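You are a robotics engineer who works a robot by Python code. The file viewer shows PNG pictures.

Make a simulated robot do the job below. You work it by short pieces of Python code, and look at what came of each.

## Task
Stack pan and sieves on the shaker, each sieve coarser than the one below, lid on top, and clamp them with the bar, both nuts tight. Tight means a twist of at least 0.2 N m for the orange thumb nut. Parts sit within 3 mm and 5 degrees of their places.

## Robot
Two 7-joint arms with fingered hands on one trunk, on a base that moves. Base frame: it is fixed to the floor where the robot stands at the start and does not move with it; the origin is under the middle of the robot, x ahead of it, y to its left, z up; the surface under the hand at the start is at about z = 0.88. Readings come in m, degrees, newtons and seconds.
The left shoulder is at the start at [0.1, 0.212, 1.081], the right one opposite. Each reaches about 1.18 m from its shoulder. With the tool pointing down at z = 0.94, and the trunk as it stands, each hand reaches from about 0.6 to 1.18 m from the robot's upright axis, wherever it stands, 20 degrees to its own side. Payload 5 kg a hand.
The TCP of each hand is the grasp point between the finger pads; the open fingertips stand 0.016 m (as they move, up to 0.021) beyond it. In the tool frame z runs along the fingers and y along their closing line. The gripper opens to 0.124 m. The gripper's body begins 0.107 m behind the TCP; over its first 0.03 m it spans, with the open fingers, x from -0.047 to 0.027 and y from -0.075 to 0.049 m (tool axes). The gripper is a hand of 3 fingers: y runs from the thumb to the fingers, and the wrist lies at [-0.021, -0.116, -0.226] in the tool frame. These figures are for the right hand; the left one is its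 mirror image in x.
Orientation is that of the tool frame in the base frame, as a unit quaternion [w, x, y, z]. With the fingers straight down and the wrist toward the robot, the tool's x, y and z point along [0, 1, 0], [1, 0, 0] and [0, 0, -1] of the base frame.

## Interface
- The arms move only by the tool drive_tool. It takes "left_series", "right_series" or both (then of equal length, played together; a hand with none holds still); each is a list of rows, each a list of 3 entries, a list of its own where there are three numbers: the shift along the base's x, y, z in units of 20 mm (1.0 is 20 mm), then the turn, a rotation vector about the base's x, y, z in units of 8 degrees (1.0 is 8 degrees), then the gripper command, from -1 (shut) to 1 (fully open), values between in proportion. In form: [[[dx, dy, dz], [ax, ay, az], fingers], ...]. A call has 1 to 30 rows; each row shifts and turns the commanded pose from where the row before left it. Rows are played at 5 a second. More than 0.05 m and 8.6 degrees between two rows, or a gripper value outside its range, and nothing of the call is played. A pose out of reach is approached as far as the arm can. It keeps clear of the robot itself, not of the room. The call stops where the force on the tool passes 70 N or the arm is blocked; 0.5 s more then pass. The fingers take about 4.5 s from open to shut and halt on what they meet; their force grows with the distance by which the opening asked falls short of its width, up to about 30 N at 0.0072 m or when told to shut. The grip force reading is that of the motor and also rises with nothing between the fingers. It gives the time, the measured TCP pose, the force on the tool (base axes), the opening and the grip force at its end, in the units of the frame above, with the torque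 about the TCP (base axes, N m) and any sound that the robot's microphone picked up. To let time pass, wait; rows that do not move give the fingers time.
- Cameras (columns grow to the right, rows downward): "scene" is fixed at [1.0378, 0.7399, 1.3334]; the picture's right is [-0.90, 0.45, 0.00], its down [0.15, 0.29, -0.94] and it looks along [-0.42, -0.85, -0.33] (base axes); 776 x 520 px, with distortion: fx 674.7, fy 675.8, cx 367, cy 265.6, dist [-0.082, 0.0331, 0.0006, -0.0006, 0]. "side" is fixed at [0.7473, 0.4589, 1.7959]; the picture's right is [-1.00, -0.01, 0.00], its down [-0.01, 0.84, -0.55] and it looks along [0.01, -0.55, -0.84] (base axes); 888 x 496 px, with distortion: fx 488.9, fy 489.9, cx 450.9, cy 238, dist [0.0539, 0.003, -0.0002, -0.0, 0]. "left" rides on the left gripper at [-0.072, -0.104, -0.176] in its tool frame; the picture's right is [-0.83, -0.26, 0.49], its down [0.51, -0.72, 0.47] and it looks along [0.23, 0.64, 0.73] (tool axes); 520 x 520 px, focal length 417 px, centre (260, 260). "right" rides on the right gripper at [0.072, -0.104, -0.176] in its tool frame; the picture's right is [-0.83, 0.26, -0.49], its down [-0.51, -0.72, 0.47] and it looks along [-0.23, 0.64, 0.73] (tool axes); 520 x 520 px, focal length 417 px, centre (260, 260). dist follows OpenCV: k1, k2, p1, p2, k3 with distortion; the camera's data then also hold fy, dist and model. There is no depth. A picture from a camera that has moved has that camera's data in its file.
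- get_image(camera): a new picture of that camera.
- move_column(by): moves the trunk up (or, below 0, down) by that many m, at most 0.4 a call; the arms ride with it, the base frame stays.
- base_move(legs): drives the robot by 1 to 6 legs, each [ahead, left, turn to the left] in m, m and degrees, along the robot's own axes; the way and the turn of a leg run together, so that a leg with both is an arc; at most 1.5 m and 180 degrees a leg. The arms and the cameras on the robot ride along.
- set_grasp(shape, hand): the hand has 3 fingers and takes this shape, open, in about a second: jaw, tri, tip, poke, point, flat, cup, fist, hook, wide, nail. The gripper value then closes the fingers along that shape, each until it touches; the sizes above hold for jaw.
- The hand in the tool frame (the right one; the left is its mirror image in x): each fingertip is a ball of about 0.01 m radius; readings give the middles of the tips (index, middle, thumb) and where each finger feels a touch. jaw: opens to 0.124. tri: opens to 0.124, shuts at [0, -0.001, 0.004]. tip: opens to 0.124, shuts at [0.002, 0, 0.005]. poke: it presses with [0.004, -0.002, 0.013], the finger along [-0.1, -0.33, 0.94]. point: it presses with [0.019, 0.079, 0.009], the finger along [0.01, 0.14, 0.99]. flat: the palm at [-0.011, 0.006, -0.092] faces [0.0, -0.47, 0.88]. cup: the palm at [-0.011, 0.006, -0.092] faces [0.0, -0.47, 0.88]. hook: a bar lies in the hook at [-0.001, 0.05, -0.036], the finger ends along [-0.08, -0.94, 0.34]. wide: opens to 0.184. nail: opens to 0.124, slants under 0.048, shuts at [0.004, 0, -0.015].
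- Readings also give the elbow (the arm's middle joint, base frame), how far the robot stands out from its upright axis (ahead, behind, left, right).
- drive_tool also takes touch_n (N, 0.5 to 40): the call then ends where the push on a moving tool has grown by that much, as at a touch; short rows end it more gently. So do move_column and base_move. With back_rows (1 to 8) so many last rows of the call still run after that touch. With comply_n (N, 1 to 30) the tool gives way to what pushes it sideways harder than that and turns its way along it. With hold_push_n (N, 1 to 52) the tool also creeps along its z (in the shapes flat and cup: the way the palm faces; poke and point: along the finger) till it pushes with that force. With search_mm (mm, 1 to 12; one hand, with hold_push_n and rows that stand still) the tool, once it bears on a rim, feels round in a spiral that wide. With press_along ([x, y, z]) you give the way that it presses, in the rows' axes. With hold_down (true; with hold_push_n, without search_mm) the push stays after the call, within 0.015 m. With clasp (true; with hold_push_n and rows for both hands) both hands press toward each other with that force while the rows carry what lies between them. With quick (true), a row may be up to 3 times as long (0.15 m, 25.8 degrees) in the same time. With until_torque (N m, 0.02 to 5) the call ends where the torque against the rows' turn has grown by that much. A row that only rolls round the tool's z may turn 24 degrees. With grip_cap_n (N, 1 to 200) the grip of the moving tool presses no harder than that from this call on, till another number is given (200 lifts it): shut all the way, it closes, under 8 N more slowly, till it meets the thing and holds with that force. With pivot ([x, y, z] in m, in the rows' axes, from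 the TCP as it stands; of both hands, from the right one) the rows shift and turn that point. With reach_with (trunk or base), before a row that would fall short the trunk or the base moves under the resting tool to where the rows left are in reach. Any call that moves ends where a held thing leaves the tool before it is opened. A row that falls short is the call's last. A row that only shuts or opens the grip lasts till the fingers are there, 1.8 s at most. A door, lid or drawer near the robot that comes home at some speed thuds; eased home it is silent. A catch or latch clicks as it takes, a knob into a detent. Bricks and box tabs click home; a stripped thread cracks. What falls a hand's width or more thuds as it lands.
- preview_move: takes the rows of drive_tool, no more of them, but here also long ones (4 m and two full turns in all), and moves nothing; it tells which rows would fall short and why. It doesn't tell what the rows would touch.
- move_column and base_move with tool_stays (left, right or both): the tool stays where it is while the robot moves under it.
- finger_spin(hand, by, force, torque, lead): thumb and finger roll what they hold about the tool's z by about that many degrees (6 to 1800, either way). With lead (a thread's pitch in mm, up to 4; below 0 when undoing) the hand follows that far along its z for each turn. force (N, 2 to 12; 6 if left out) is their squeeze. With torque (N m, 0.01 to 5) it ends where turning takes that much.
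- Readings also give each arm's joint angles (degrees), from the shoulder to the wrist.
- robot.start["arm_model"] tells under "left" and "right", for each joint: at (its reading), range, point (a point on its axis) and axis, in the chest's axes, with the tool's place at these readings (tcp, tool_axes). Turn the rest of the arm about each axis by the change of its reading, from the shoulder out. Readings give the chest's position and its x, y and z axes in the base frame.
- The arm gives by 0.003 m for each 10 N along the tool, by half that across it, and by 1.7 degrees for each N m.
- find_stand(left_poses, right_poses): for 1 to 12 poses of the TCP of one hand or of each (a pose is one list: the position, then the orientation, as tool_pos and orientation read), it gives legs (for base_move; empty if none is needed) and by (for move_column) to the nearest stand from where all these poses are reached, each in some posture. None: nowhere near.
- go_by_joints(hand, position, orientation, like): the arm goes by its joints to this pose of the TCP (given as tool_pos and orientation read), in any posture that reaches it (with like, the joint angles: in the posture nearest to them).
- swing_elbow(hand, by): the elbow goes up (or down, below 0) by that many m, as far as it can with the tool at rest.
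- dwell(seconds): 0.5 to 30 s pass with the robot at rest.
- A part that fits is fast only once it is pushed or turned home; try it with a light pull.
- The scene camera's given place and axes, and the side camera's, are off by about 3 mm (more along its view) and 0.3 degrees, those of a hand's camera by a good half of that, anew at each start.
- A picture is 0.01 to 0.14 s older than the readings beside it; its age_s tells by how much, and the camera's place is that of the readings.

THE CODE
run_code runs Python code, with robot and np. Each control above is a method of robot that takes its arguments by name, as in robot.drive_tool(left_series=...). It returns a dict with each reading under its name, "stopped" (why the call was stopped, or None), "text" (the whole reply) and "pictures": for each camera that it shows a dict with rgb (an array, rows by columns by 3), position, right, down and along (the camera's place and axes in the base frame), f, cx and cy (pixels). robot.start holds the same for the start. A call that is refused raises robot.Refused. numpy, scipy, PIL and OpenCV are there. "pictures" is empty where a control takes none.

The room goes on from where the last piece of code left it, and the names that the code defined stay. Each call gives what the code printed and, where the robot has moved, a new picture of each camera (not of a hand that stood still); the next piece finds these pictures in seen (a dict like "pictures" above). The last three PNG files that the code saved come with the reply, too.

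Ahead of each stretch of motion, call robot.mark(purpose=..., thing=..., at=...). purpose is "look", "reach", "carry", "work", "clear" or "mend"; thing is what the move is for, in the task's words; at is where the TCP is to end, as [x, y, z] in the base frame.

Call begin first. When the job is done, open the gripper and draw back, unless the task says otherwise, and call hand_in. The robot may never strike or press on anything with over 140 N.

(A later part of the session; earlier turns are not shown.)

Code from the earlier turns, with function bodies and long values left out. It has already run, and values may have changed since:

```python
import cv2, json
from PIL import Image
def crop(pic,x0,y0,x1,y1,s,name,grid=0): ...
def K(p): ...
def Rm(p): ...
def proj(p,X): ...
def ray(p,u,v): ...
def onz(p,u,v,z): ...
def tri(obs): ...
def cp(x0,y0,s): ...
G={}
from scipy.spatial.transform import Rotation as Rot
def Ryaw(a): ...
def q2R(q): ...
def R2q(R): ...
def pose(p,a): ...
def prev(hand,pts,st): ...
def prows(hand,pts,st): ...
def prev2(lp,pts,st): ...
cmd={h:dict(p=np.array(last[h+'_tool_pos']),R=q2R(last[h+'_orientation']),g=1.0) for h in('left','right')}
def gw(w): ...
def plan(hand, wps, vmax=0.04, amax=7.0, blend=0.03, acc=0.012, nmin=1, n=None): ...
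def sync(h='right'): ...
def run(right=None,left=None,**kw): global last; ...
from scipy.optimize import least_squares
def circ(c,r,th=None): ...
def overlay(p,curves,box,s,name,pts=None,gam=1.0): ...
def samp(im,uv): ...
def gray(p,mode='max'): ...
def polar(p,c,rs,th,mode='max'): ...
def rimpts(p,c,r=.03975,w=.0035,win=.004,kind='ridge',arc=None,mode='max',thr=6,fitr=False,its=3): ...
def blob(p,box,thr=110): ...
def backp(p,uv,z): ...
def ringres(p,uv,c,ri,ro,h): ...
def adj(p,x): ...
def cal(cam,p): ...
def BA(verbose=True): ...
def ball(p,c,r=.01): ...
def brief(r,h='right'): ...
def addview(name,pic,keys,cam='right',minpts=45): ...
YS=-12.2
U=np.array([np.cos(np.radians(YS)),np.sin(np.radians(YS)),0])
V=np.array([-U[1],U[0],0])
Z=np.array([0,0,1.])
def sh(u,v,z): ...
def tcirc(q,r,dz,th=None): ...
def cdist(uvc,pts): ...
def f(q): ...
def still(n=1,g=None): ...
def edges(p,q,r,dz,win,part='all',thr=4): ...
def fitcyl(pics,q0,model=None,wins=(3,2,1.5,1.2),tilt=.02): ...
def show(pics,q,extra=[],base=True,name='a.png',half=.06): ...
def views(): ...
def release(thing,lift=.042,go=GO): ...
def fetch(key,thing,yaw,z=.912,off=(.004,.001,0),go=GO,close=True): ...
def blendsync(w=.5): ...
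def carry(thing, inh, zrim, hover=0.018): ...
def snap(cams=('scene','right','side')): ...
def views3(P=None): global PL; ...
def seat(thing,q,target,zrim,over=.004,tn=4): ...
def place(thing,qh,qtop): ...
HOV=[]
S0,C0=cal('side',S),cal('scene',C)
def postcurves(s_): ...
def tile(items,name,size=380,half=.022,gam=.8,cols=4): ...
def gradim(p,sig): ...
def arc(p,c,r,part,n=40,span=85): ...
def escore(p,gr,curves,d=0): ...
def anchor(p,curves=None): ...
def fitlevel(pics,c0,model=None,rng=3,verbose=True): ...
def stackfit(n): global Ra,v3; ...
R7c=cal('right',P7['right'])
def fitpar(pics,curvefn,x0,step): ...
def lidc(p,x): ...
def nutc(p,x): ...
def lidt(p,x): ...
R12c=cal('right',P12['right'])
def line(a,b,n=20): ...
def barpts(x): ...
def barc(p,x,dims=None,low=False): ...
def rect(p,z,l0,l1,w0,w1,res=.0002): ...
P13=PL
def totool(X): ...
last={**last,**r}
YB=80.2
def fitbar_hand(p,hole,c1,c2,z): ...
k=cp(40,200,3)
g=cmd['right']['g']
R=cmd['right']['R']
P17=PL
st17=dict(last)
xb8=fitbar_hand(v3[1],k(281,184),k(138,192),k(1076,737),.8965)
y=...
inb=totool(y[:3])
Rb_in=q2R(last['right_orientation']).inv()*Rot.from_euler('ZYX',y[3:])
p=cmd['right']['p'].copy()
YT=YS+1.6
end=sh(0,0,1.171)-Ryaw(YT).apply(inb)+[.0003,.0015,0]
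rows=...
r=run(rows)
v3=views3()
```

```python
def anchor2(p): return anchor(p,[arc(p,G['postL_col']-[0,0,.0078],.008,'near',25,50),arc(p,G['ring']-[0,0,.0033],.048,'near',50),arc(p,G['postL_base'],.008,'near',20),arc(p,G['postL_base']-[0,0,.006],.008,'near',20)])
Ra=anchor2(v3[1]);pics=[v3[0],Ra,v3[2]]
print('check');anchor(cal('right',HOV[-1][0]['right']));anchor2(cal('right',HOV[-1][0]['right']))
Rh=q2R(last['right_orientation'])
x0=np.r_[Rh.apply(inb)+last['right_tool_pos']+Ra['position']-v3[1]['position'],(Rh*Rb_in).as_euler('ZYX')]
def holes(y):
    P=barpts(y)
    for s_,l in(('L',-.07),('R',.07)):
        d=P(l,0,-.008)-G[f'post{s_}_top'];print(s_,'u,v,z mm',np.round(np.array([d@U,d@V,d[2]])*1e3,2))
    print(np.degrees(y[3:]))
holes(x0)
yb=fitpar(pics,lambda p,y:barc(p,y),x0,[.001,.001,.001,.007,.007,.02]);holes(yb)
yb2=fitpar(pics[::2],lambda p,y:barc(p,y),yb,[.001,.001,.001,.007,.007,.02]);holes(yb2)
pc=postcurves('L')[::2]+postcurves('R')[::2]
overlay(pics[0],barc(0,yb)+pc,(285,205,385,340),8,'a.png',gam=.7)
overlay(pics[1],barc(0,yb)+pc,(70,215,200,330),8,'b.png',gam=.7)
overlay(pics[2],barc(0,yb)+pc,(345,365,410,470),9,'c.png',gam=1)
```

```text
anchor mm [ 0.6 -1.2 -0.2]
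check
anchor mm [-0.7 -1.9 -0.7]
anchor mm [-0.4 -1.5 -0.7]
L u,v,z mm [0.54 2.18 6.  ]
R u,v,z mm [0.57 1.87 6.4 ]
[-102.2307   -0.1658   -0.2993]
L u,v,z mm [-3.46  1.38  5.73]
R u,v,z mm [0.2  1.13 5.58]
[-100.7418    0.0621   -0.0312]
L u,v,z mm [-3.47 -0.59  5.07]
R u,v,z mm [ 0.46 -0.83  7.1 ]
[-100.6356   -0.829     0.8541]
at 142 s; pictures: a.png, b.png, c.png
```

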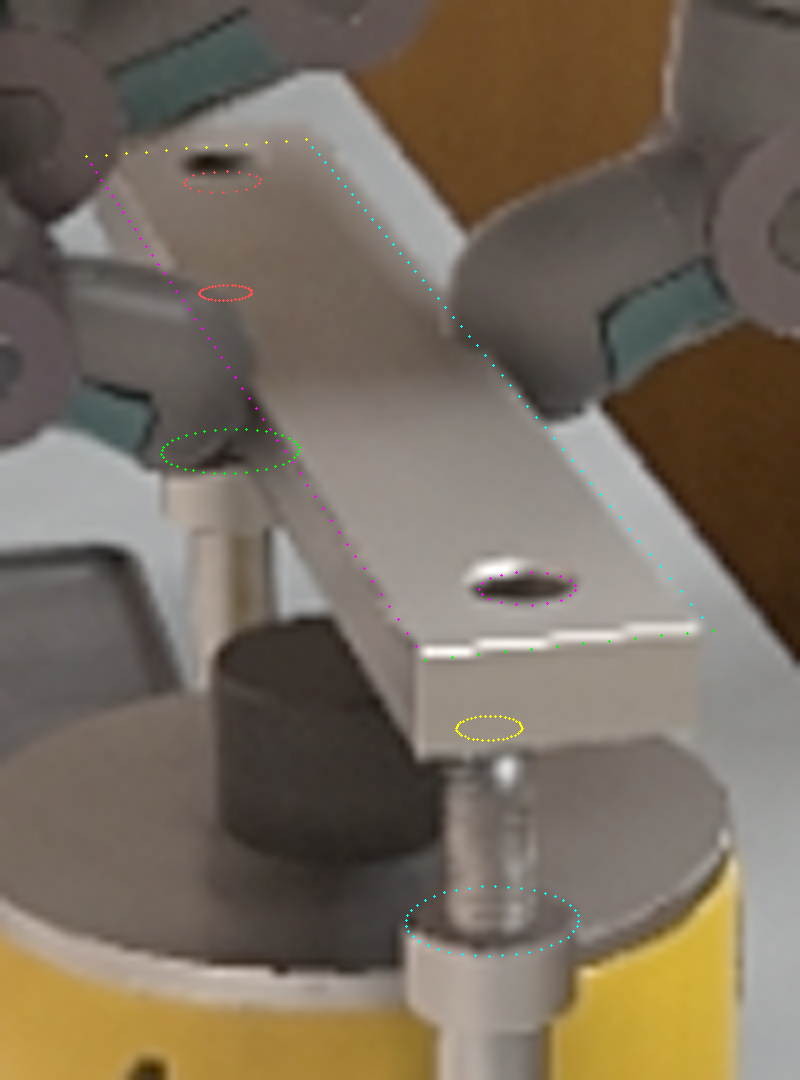

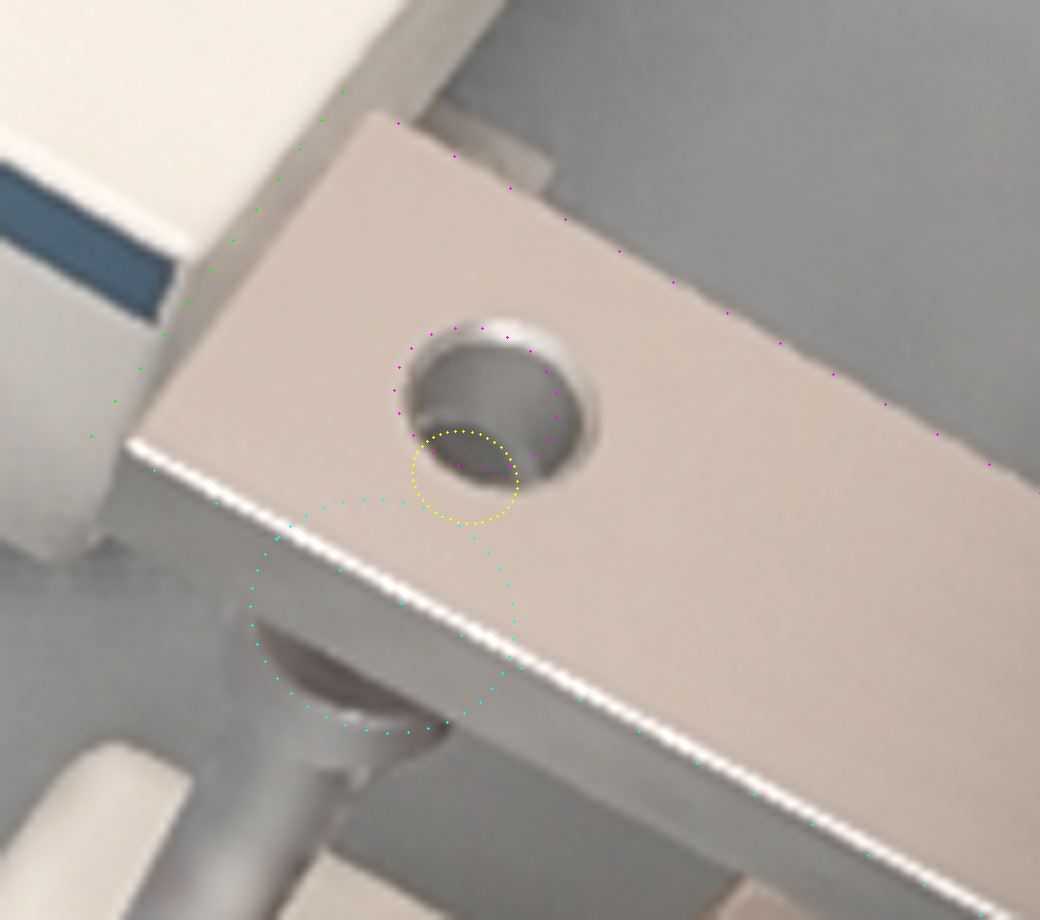

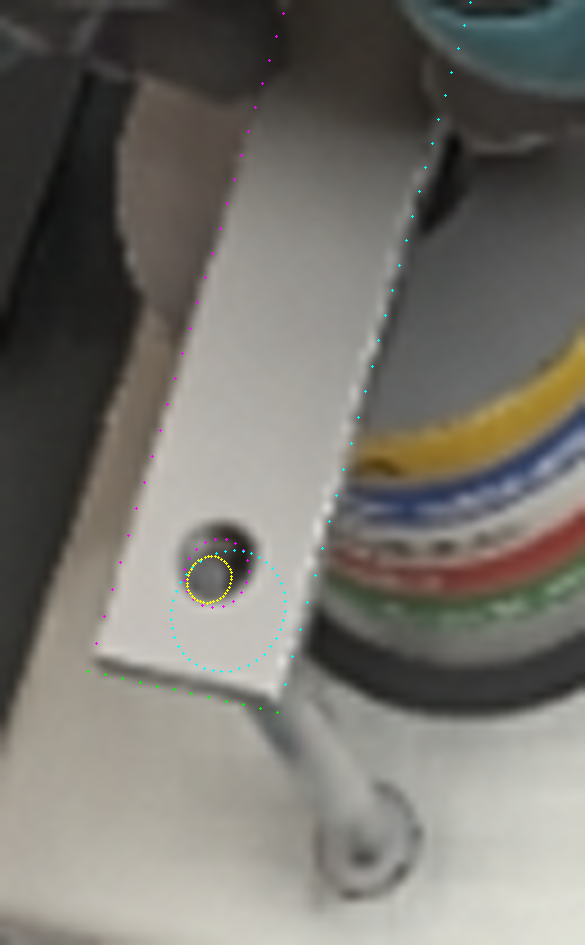

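```python
a=cp(285,205,8);b=cp(70,215,8);c=cp(345,365,9)
ob=[(0,(-.085,.013,0),a(416,652)),(0,(-.085,-.013,0),a(703,626)),(0,(-.085,.013,-.008),a(416,758)),(0,(-.085,-.013,-.008),a(699,731)),(0,(-.07,0,0),a(520,582)),(0,(.07,0,0),a(214,160)),(0,(.085,-.013,0),a(303,120)),
(1,(-.085,.013,0),b(376,107)),(1,(-.085,-.013,0),b(121,444)),(1,(-.07,0,0),b(500,404)),(2,(-.085,.013,0),c(95,656)),(2,(-.085,-.013,0),c(281,698)),(2,(-.07,0,0),c(218,561))]
s=least_squares(lambda y:np.concatenate([proj(pics[i],barpts(y)(*m))[0]-uv for i,m,uv in ob]+[[y[5]/.02]]),yb,x_scale=.001);yb=s.x;holes(yb);print(np.round(s.fun,1))
overlay(pics[0],barc(0,yb)+pc,(285,205,385,340),8,'a.png',gam=.7)
overlay(pics[1],barc(0,yb)+pc,(70,215,300,380),5,'b.png',gam=.7)
```

```text
L u,v,z mm [-2.81 -0.23  5.28]
R u,v,z mm [ 0.42 -0.48  7.56]
[-100.9196   -0.9348    0.2573]
[-0.1  1.1 -0.3  0.9  0.  -1.6  0.1 -1.8 -0.3  0.7  0.5  0.2 -0.2 -0.2
 -0.8 -0.2  0.2  0.4  0.5  0.4 -0.7  0.3 -0.5  0.2 -0.2  0.   0.2]
at 142 s; pictures: a.png, b.png
```

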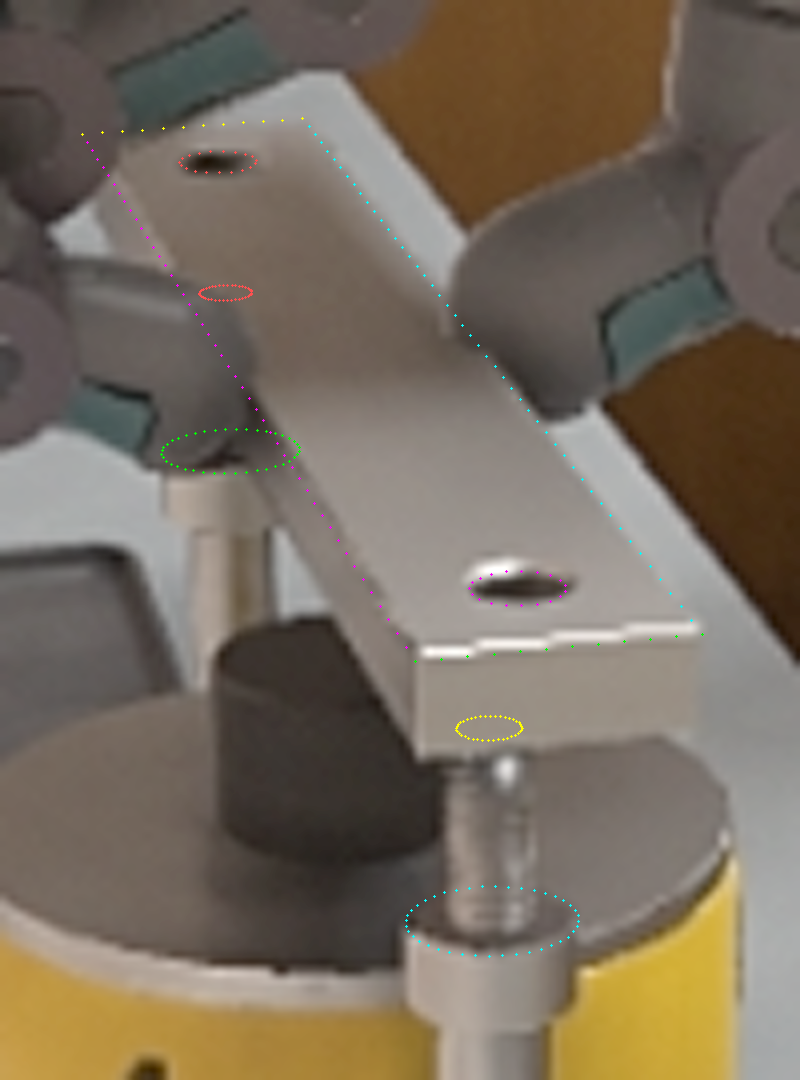

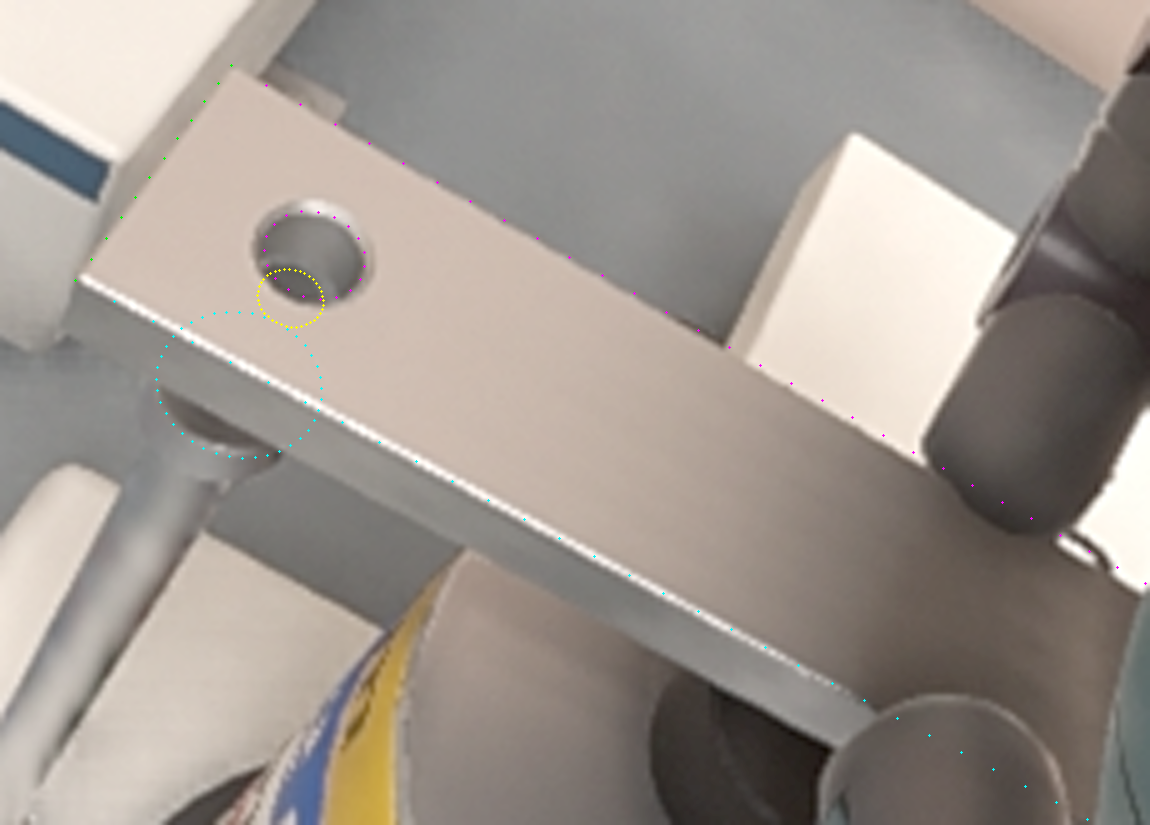

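```python
dR=Rot.from_rotvec(np.radians(-1.25)*Z+np.radians(.7)*U)
cb=yb[:3]-[0,0,.009];tcp=cmd['right']['p'];lev=Rh.apply(inb)-[0,0,.009]
p=tcp+lev-dR.apply(lev)+.0013*U+.00035*V-[0,0,.002]
r=run(plan('right',[(p,dR*cmd['right']['R'],-1)],n=2))
v3=views3();Ra2=anchor2(v3[1]);pics2=[v3[0],Ra2,v3[2]]
def track(p0,p1,uv,h=5,rng=7,s=8):
    def pat(p,hh): return cv2.resize(cv2.getRectSubPix(p['rgb'].astype(np.float32),(2*hh+1,2*hh+1),tuple(map(float,uv))),None,fx=s,fy=s,interpolation=cv2.INTER_CUBIC)
    m=cv2.matchTemplate(pat(p1,h+rng),pat(p0,h),cv2.TM_CCOEFF_NORMED);_,mx,_,l=cv2.minMaxLoc(m);return np.array(uv)+np.array(l)/s-rng,mx
ob2=[]
for i,m,uv in ob:
    if m[2]==0:
        u2,mx=track(pics[i],pics2[i],uv,h=12 if i==1 else 5);print(i,m,np.round(u2-uv,2),round(mx,2))
        if mx>.8: ob2.append((i,m,u2))
def fitpts(pics,ob,y0):
    s=least_squares(lambda y:np.concatenate([proj(pics[i],barpts(y)(*m))[0]-uv for i,m,uv in ob]+[[y[5]/.02]]),y0,x_scale=.001,loss='soft_l1');holes(s.x);print(np.round(s.fun,1));return s.x
yb3=fitpts(pics2,ob2,yb)
overlay(pics2[0],barc(0,yb3)+pc,(285,205,385,340),8,'a.png',gam=.7)
overlay(pics2[1],barc(0,yb3)+pc,(70,215,200,330),6,'b.png',gam=.7)
overlay(pics2[2],barc(0,yb3)+pc,(345,405,400,450),12,'c.png',gam=1)
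```

```text
t 142.9 stop: None | pos [0.8377, 0.25, 1.1536] ypr [-11.61  -0.11   0.5 ] F [-0.4, 0.6, -1.0] T [-0.01, 0.0, -0.01] w 0.0182 gf 10.7 elb [0.5336, -0.1363, 1.275]
    right_touch : [[0.0029, 0.01, -0.011], None, [0.001, -0.0167, -0.0121]]
anchor mm [-0.7 -1.9  0.1]
0 (-0.085, 0.013, 0) [-4.62  1.88] 0.9
0 (-0.085, -0.013, 0) [-4.38  1.88] 0.81
0 (-0.07, 0, 0) [-3.5   1.75] 0.99
0 (0.07, 0, 0) [0.62 3.62] 0.68
0 (0.085, -0.013, 0) [-1.12  2.  ] 0.96
1 (-0.085, 0.013, 0) [-1.   -0.75] 0.99
1 (-0.085, -0.013, 0) [-0.25 -0.12] 0.98
1 (-0.07, 0, 0) [0. 0.] 0.96
2 (-0.085, 0.013, 0) [-0.62 -0.5 ] 0.86
2 (-0.085, -0.013, 0) [-1.62 -0.88] 0.92
2 (-0.07, 0, 0) [-2.12 -0.62] 0.97
L u,v,z mm [-0.11 -0.33  4.82]
R u,v,z mm [ 1.46 -0.62  5.58]
[-101.6016   -0.3118    0.1515]
[ 0.4 -0.1  0.1 -0.2 -0.5 -0.2  0.1  0.  -0.3  0.4  0.2  0.2  0.1  0.1
 -2.2 -0.  -1.2  0.5 -0.1  0.   0.1]
at 143 s; pictures: scene, side, a.png, b.png, c.png
```

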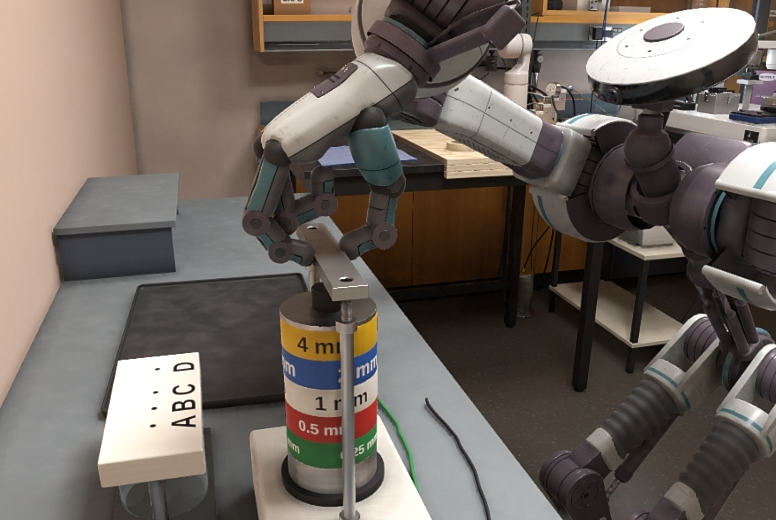

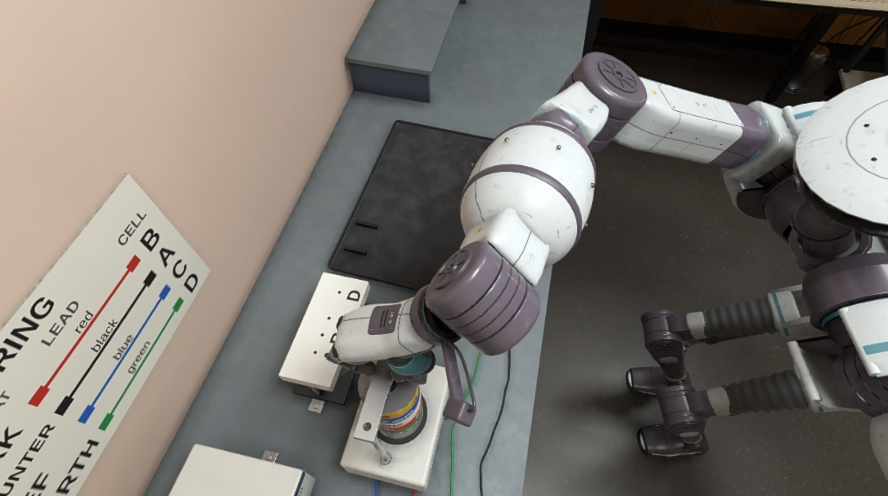

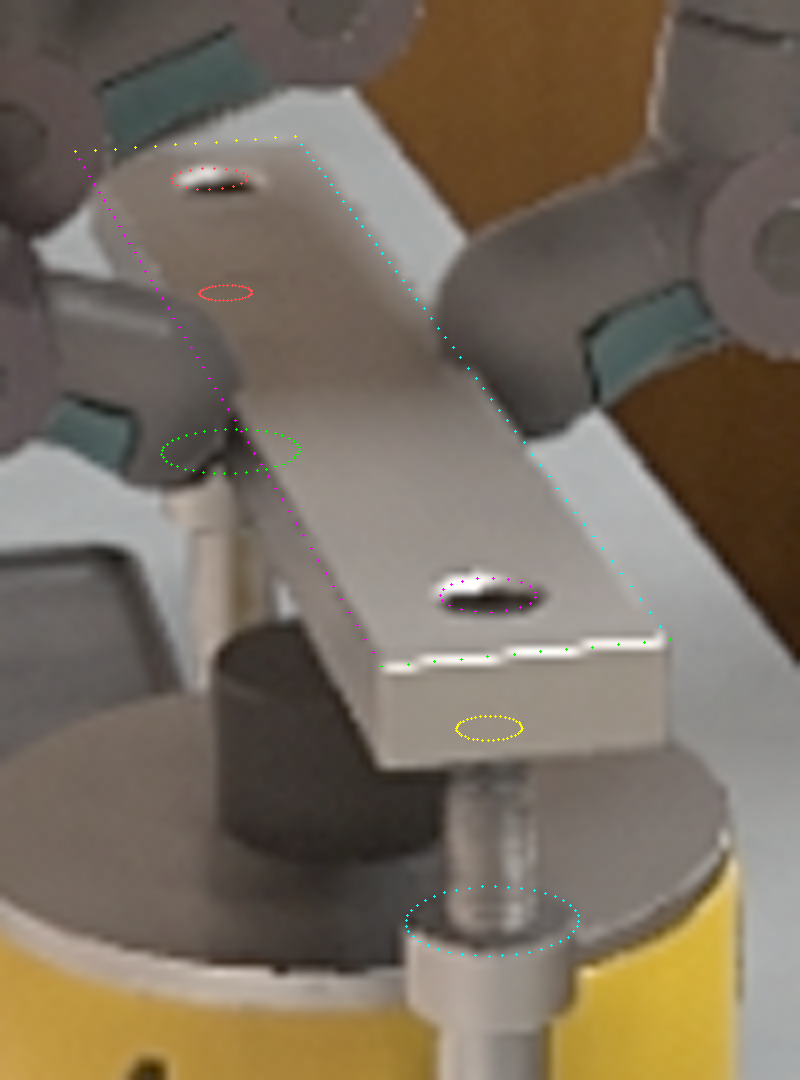

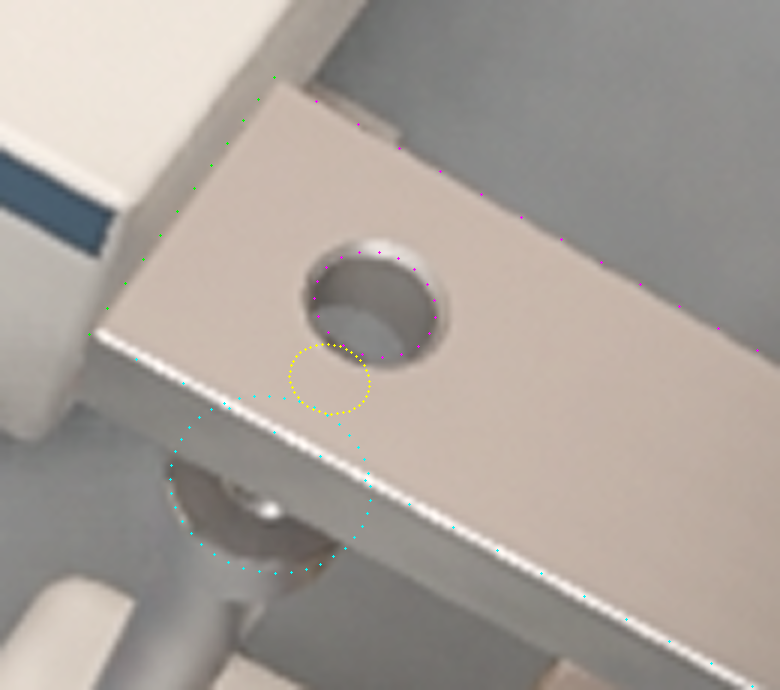

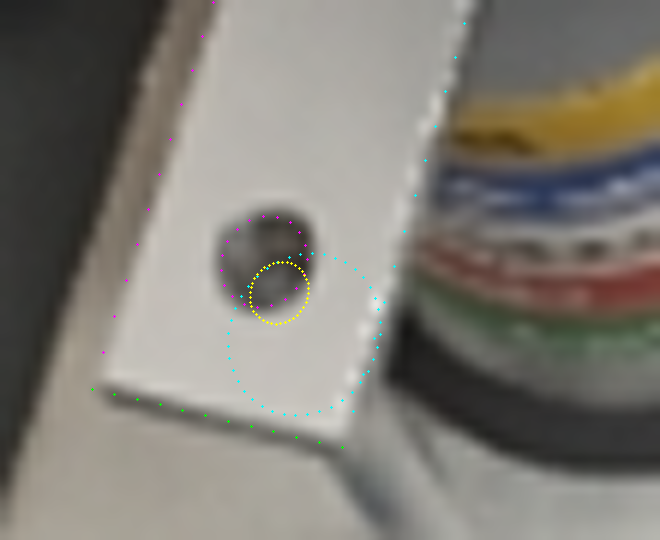

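```python
dR=Rot.from_rotvec(np.radians(-.4)*Z);R=dR*cmd['right']['R']
p=cmd['right']['p']-.0004*U+.0005*V
robot.mark(purpose='carry',thing='bar',at=(p-[0,0,.023]).tolist())
z0=last['right_tool_pos'][2]
r=run(plan('right',[(p-[0,0,.0005],R,-1),(p-[0,0,.028],R,-1)],vmax=.003,acc=.0015,blend=.001),touch_n=3)
if r['stopped']: cmd['right']['p'][:2]=p[:2];cmd['right']['R']=R
print('down',z0-last['right_tool_pos'][2])
v3=views3();P20=PL
overlay(v3[0],[],(275,225,395,350),8,'a.png',gam=.7)
```

```text
t 145.6 stop: stopped in row 11 (right hand): the force on the tool changed by as much as was asked; the commanded pose now lies on the row's line, as far along as the tool got | pos [0.8371, 0.2522, 1.1314] ypr [-12.09  -0.13   0.34] F [1.0, 0.0, -1.3] T [0.02, 0.01, -0.05] w 0.0189 gf 11.5 elb [0.5371, -0.1378, 1.264]
    right_touch : [[0.0033, 0.0109, -0.0113], None, [0.0008, -0.0149, -0.0132]]
    stopped in row 11 (right hand) : the force on the tool changed by as much as was asked; the commanded pose now lies on the row's line, as far along as the tool got
down 0.022199999999999998
at 146 s; pictures: scene, right, side, a.png
```

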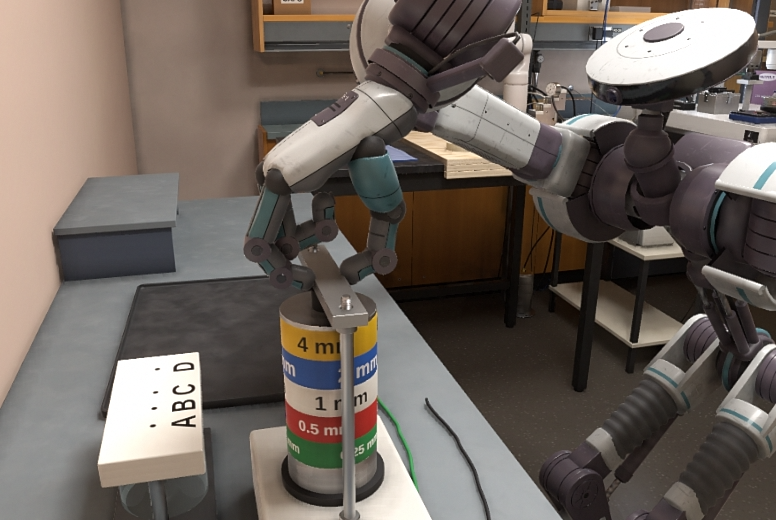

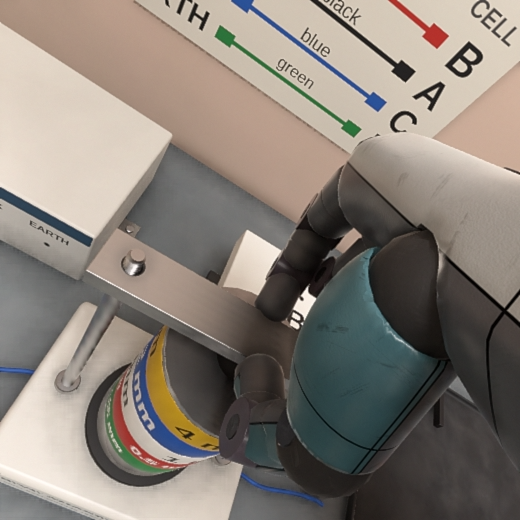

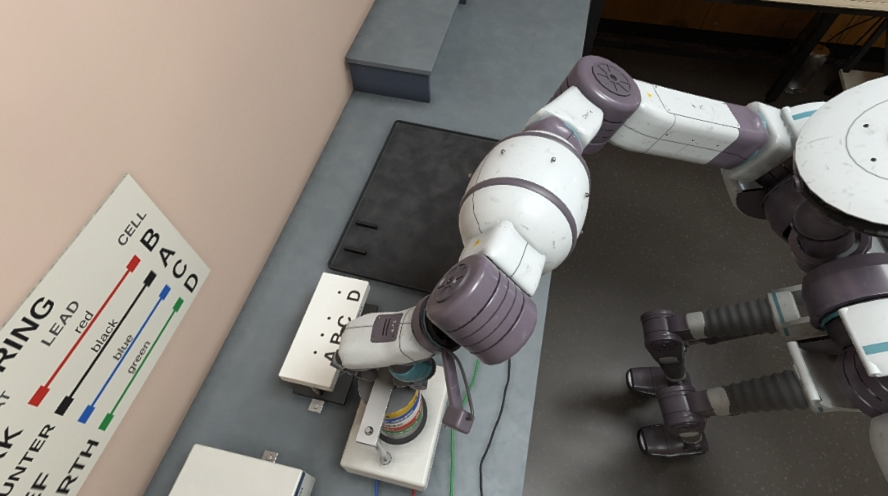

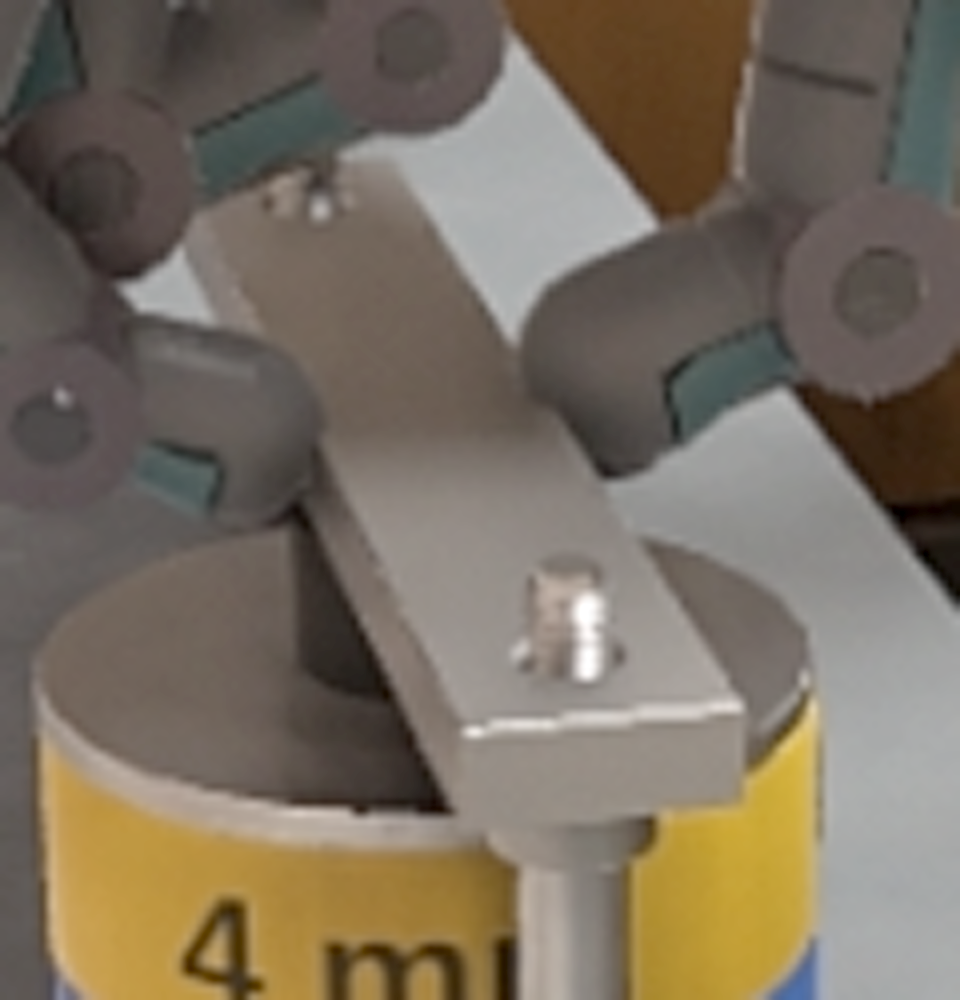

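```python
def rectw(p,c,z,half=.075,res=.00025):
    g=np.arange(-half,half,res);XX,YY=np.meshgrid(c[0]+g,c[1]-g);uv=proj(p,np.c_[XX.ravel(),YY.ravel(),np.full(XX.size,z)]).astype(np.float32)
    im=cv2.remap(p['rgb'],uv[:,0].reshape(XX.shape),uv[:,1].reshape(XX.shape),cv2.INTER_CUBIC);im=(255*np.clip(im/200.,0,1)**.6).astype(np.uint8)
    for k_ in('nut1','nut2'): cv2.circle(im,(int((G[k_][0]-c[0]+half)/res),int((c[1]-G[k_][1]+half)/res)),int(.013/res),(0,255,255),1)
    return im
cN=(G['nut1']+G['nut2'])/2
R13c=cal('right',P13['right']);R17c=cal('right',P17['right'])
Image.fromarray(np.hstack([rectw(p,cN,.895) for p in(R7c,R13c)])).save('a.png')
for k_ in('nut1','nut2'):
    for nm,ps in(('all',[S0,C0,R7c,R13c,R17c]+([R12c] if k_=='nut1' else [])),):
        x=fitpar(ps,nutc,np.r_[G[k_],.013,.013,.0042],[.0007]*6);print(k_,x)
for p in(R12c,R17c,R7c):
    x=fitpar([p],lambda p,x:nutc(p,np.r_[x[:2],.9025,x[2:]]),np.r_[G['nut1'][:2]-[0,.001],.013,.013,.0042],[.0007]*5);print(x)
tile([(p,G['nut1']-[0,0,.006],nutc(p,np.r_[G['nut1']-[0,.001,.001],.013,.012,.0042])) for p in(R12c,R17c)],'b.png',size=640,half=.025,cols=2,gam=.6)
```

```text
nut1 [ 0.6869 -0.2165  0.9022  0.0127  0.011   0.0041]
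nut2 [ 0.6953 -0.1658  0.9022  0.0126  0.0131  0.0041]
[ 0.6881 -0.2147  0.0127  0.0108  0.0041]
[ 0.6871 -0.2175  0.0127  0.0126  0.0038]
[ 0.6867 -0.2164  0.0127  0.0136  0.0042]
at 146 s; pictures: a.png, b.png
```

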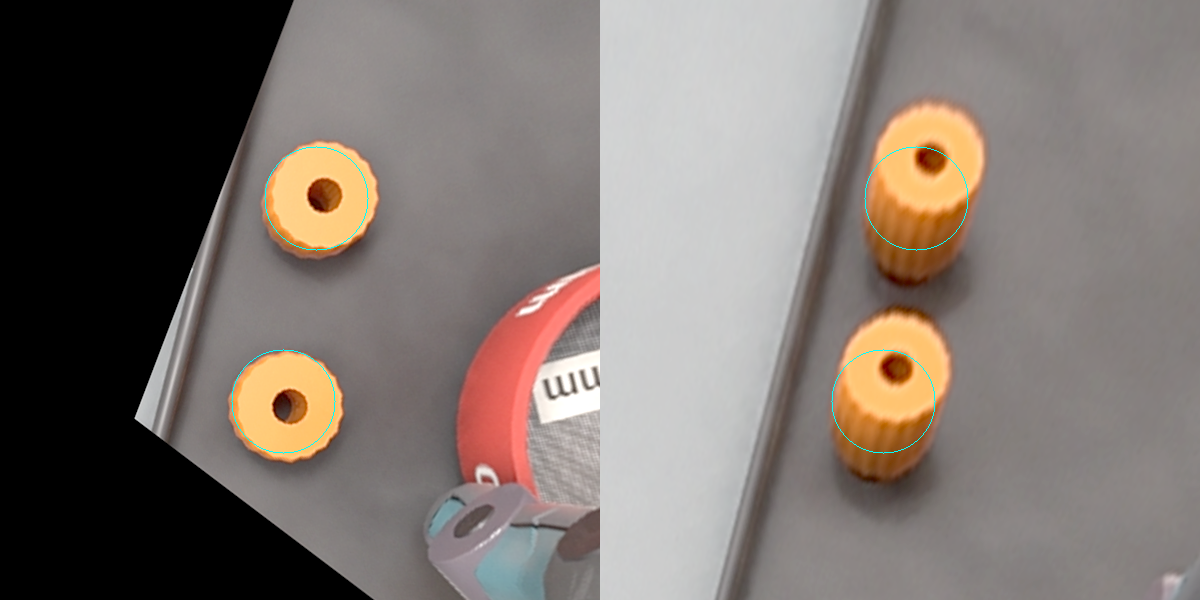

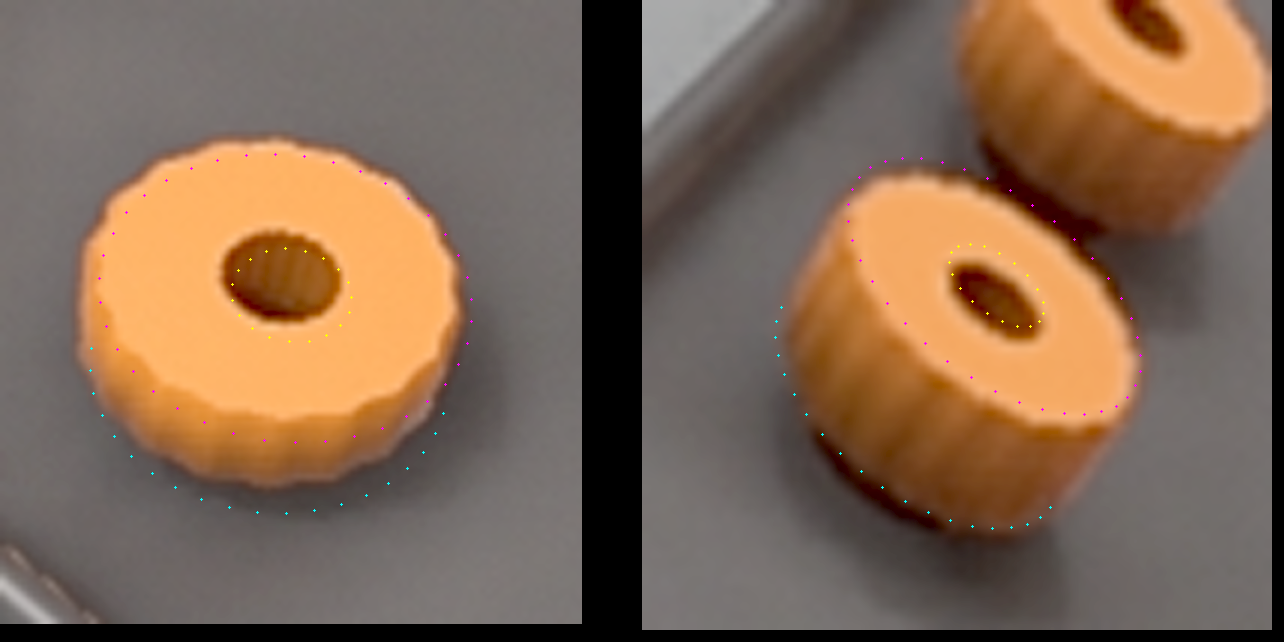

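```python
G['nut1']=np.array([.6869,-.2160,.9022]);G['nut2']=np.array([.6953,-.1653,.9022])
r=release('bar',lift=.055,go=gw(.04))
def tonut(key,yaw,z=.922,w=.036):
    blendsync(.7);p=cmd['right']['p'].copy();tgt=np.r_[G[key][:2],z]+Ryaw(yaw).apply([-.002,.001,0])
    robot.mark(purpose='reach',thing='thumb nut',at=[tgt[0],tgt[1],.903])
    v=(p-sh(0,0,0))@V
    rows=plan('right',[(sh(-.045,min(v-.06,-.12),p[2]+.004),YS+8,.5*(cmd['right']['g']+gw(w))),(tgt+[0,0,.06],yaw,gw(w)),(tgt,yaw,gw(w))],vmax=.045,blend=[.06,.04],acc=.01)
    print(len(rows));return run(rows)
if not r['stopped']:
    robot.mark(purpose='reach',thing='thumb nut',at=[.688,-.2165,.903])
    r=robot.set_grasp(shape='tip',hand='right');last={**last,**r};brief(r);cmd['right']['g']=1.0
    r=tonut('nut1',55);print(r['right_fingertips'])
v3=views3();P21=PL
NR,NH=.0127,.0115
def nutf(p,x): return nutc(p,np.r_[x[:3],NR,NH,.0041])
x=fitpar([v3[1]],lambda p,x:nutf(p,np.r_[x,.9022]),G['nut1'][:2],[.001]*2);xn=np.r_[x,.9022];print(xn,totool(xn))
tips=q2R(last['right_orientation']).apply(last['right_fingertips'])+last['right_tool_pos']
overlay(v3[1],nutf(v3[1],xn)+[ball(v3[1],t) for t in tips[::2]],(140,250,340,460),5,'a.png',gam=.6)
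```

```text
t 148.3 stop: None | pos [0.8371, 0.2517, 1.1875] ypr [-12.09  -0.13   0.34] F [-0.6, -1.0, 0.4] T [0.03, 0.04, 0.0] w 0.0411 gf 0.1 elb [0.5236, -0.1258, 1.2878]
t 149.2 stop: None | pos [0.8373, 0.2515, 1.1872] ypr [-12.09  -0.13   0.34] F [-1.3, 0.4, -0.6] T [0.02, -0.04, -0.02] w 0.1119 gf 0.0 elb [0.5221, -0.1256, 1.2871]
18
t 153.6 stop: None | pos [0.688, -0.216, 0.9211] ypr [54.98  0.07 -0.14] F [0.3, 0.0, -0.3] T [-0.02, 0.0, 0.01] w 0.0376 gf 0.1 elb [0.3345, -0.6328, 1.0709]
[[0.0008, 0.028, 0.0047], [-0.0133, -0.0062, -0.0569], [0.0001, -0.0295, 0.0037]]
[ 0.6879 -0.2153  0.9022] [0.0005 0.0006 0.0189]
at 154 s; pictures: scene, right, side, a.png
```

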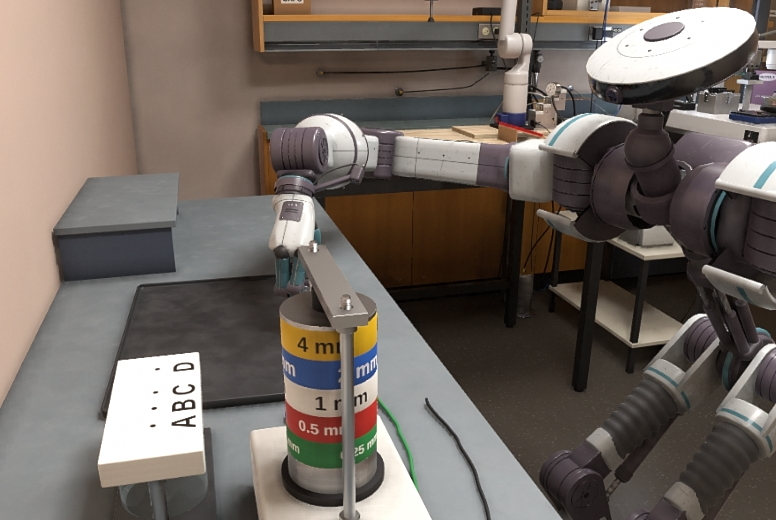

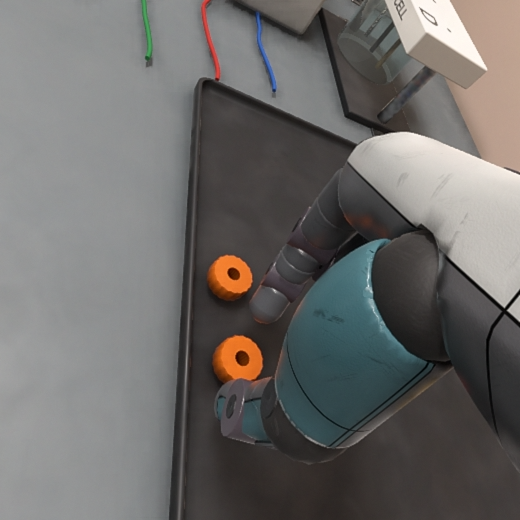

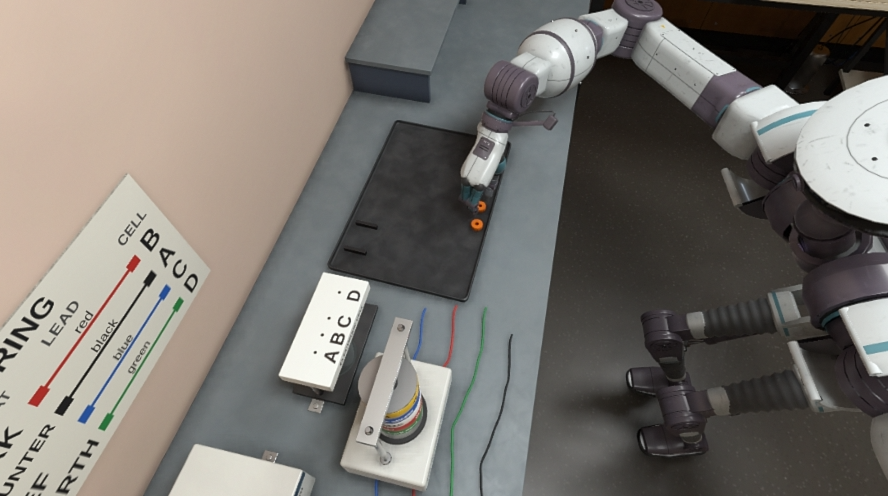

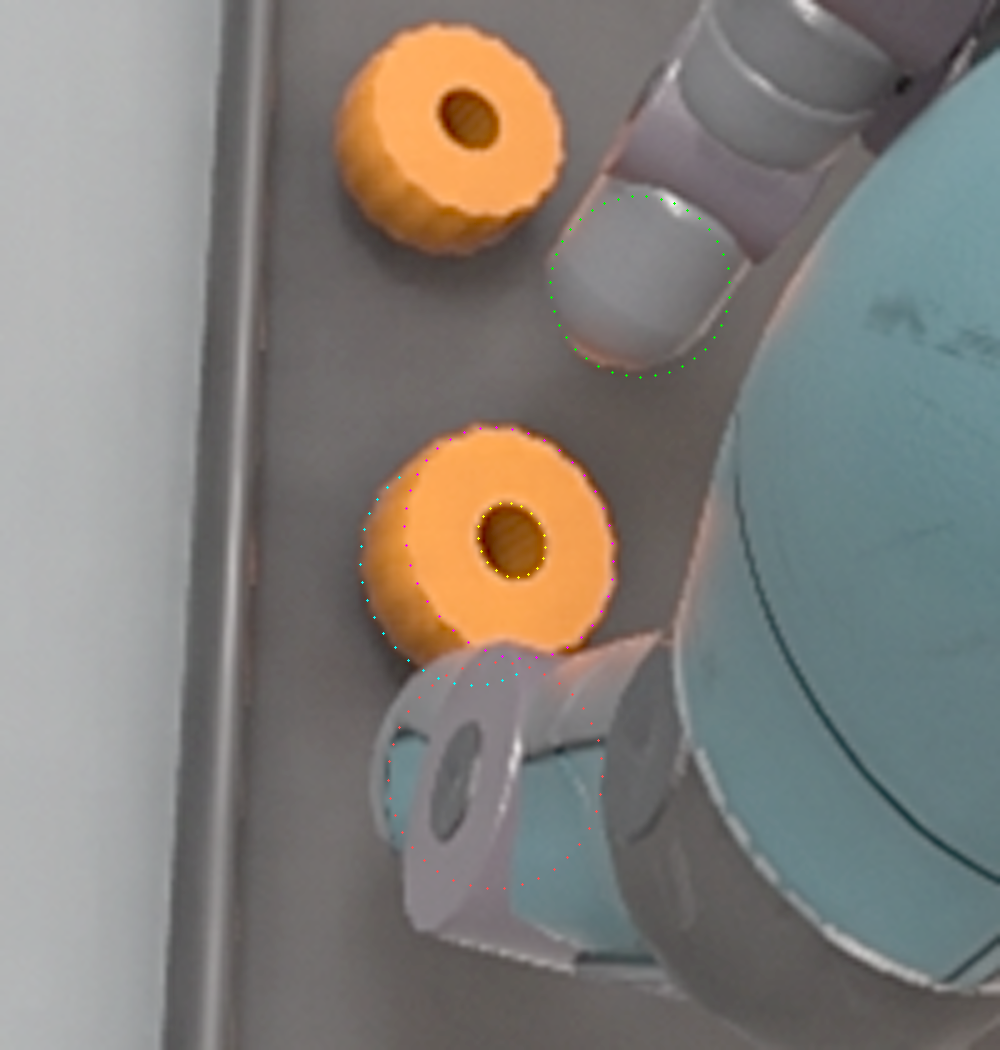

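```python
def picknut(xn,yaw):
    t=totool(xn);p=cmd['right']['p']+Ryaw(yaw).apply([t[0]-.0015,t[1]+.001,0]);g=cmd['right']['g'];R=cmd['right']['R']
    z0=last['right_tool_pos'][2]
    robot.mark(purpose='reach',thing='thumb nut',at=[p[0],p[1],.902])
    r=run(plan('right',[(p-[0,0,.005],R,g),(p-[0,0,z0-.898],R,g)],vmax=.004,acc=.002,blend=.002),touch_n=2.5)
    cmd['right']['R']=R;cmd['right']['p'][:2]=p[:2]
    if r['right_tool_pos'][2]<.9045:
        r=run(still(2,gw(.006)),grip_cap_n=8);print(r['right_fingertips'])
    return r
r=picknut(xn,55)
v3=views3();P22=PL;st22=dict(last)
x=fitpar([v3[1]],lambda p,x:nutf(p,np.r_[x,.9022]),xn[:2],[.001]*2);xn2=np.r_[x,.9022];print(xn2,totool(xn2))
overlay(v3[1],nutf(v3[1],xn2),(190,270,330,440),6,'a.png',gam=.6)
```

```text
t 155.8 stop: stopped in row 8 (right hand): the force on the tool changed by as much as was asked; the commanded pose now lies on the row's line, as far along as the tool got | pos [0.6908, -0.215, 0.9033] ypr [54.98  0.07 -0.14] F [-0.1, -0.3, 1.3] T [0.05, -0.04, 0.0] w 0.0348 gf 0.1 elb [0.3305, -0.6342, 1.0649]
    right_touch : [[0.0048, 0.0305, 0.0172], None, None]
    stopped in row 8 (right hand) : the force on the tool changed by as much as was asked; the commanded pose now lies on the row's line, as far along as the tool got
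t 157.3 stop: None | pos [0.691, -0.2151, 0.9029] ypr [54.98  0.07 -0.14] F [0.1, 0.3, 1.7] T [0.04, -0.01, 0.01] w 0.0219 gf 7.9 elb [0.3305, -0.6342, 1.0649]
    left_mean force : [0.17, 0.09, 0.01]
    right_mean force : [0.22, 0.25, 2.07]
    right_touch : [[0.0029, 0.0132, 0.0066], None, [-0.0007, -0.0141, 0.0039]]
[[0.0016, 0.0185, 0.0049], [-0.0129, -0.0048, -0.0649], [0.0002, -0.022, 0.0035]]
[ 0.6888 -0.2166  0.9022] [ 0.0009 -0.0025  0.0007]
at 157 s; pictures: scene, right, side, a.png
```

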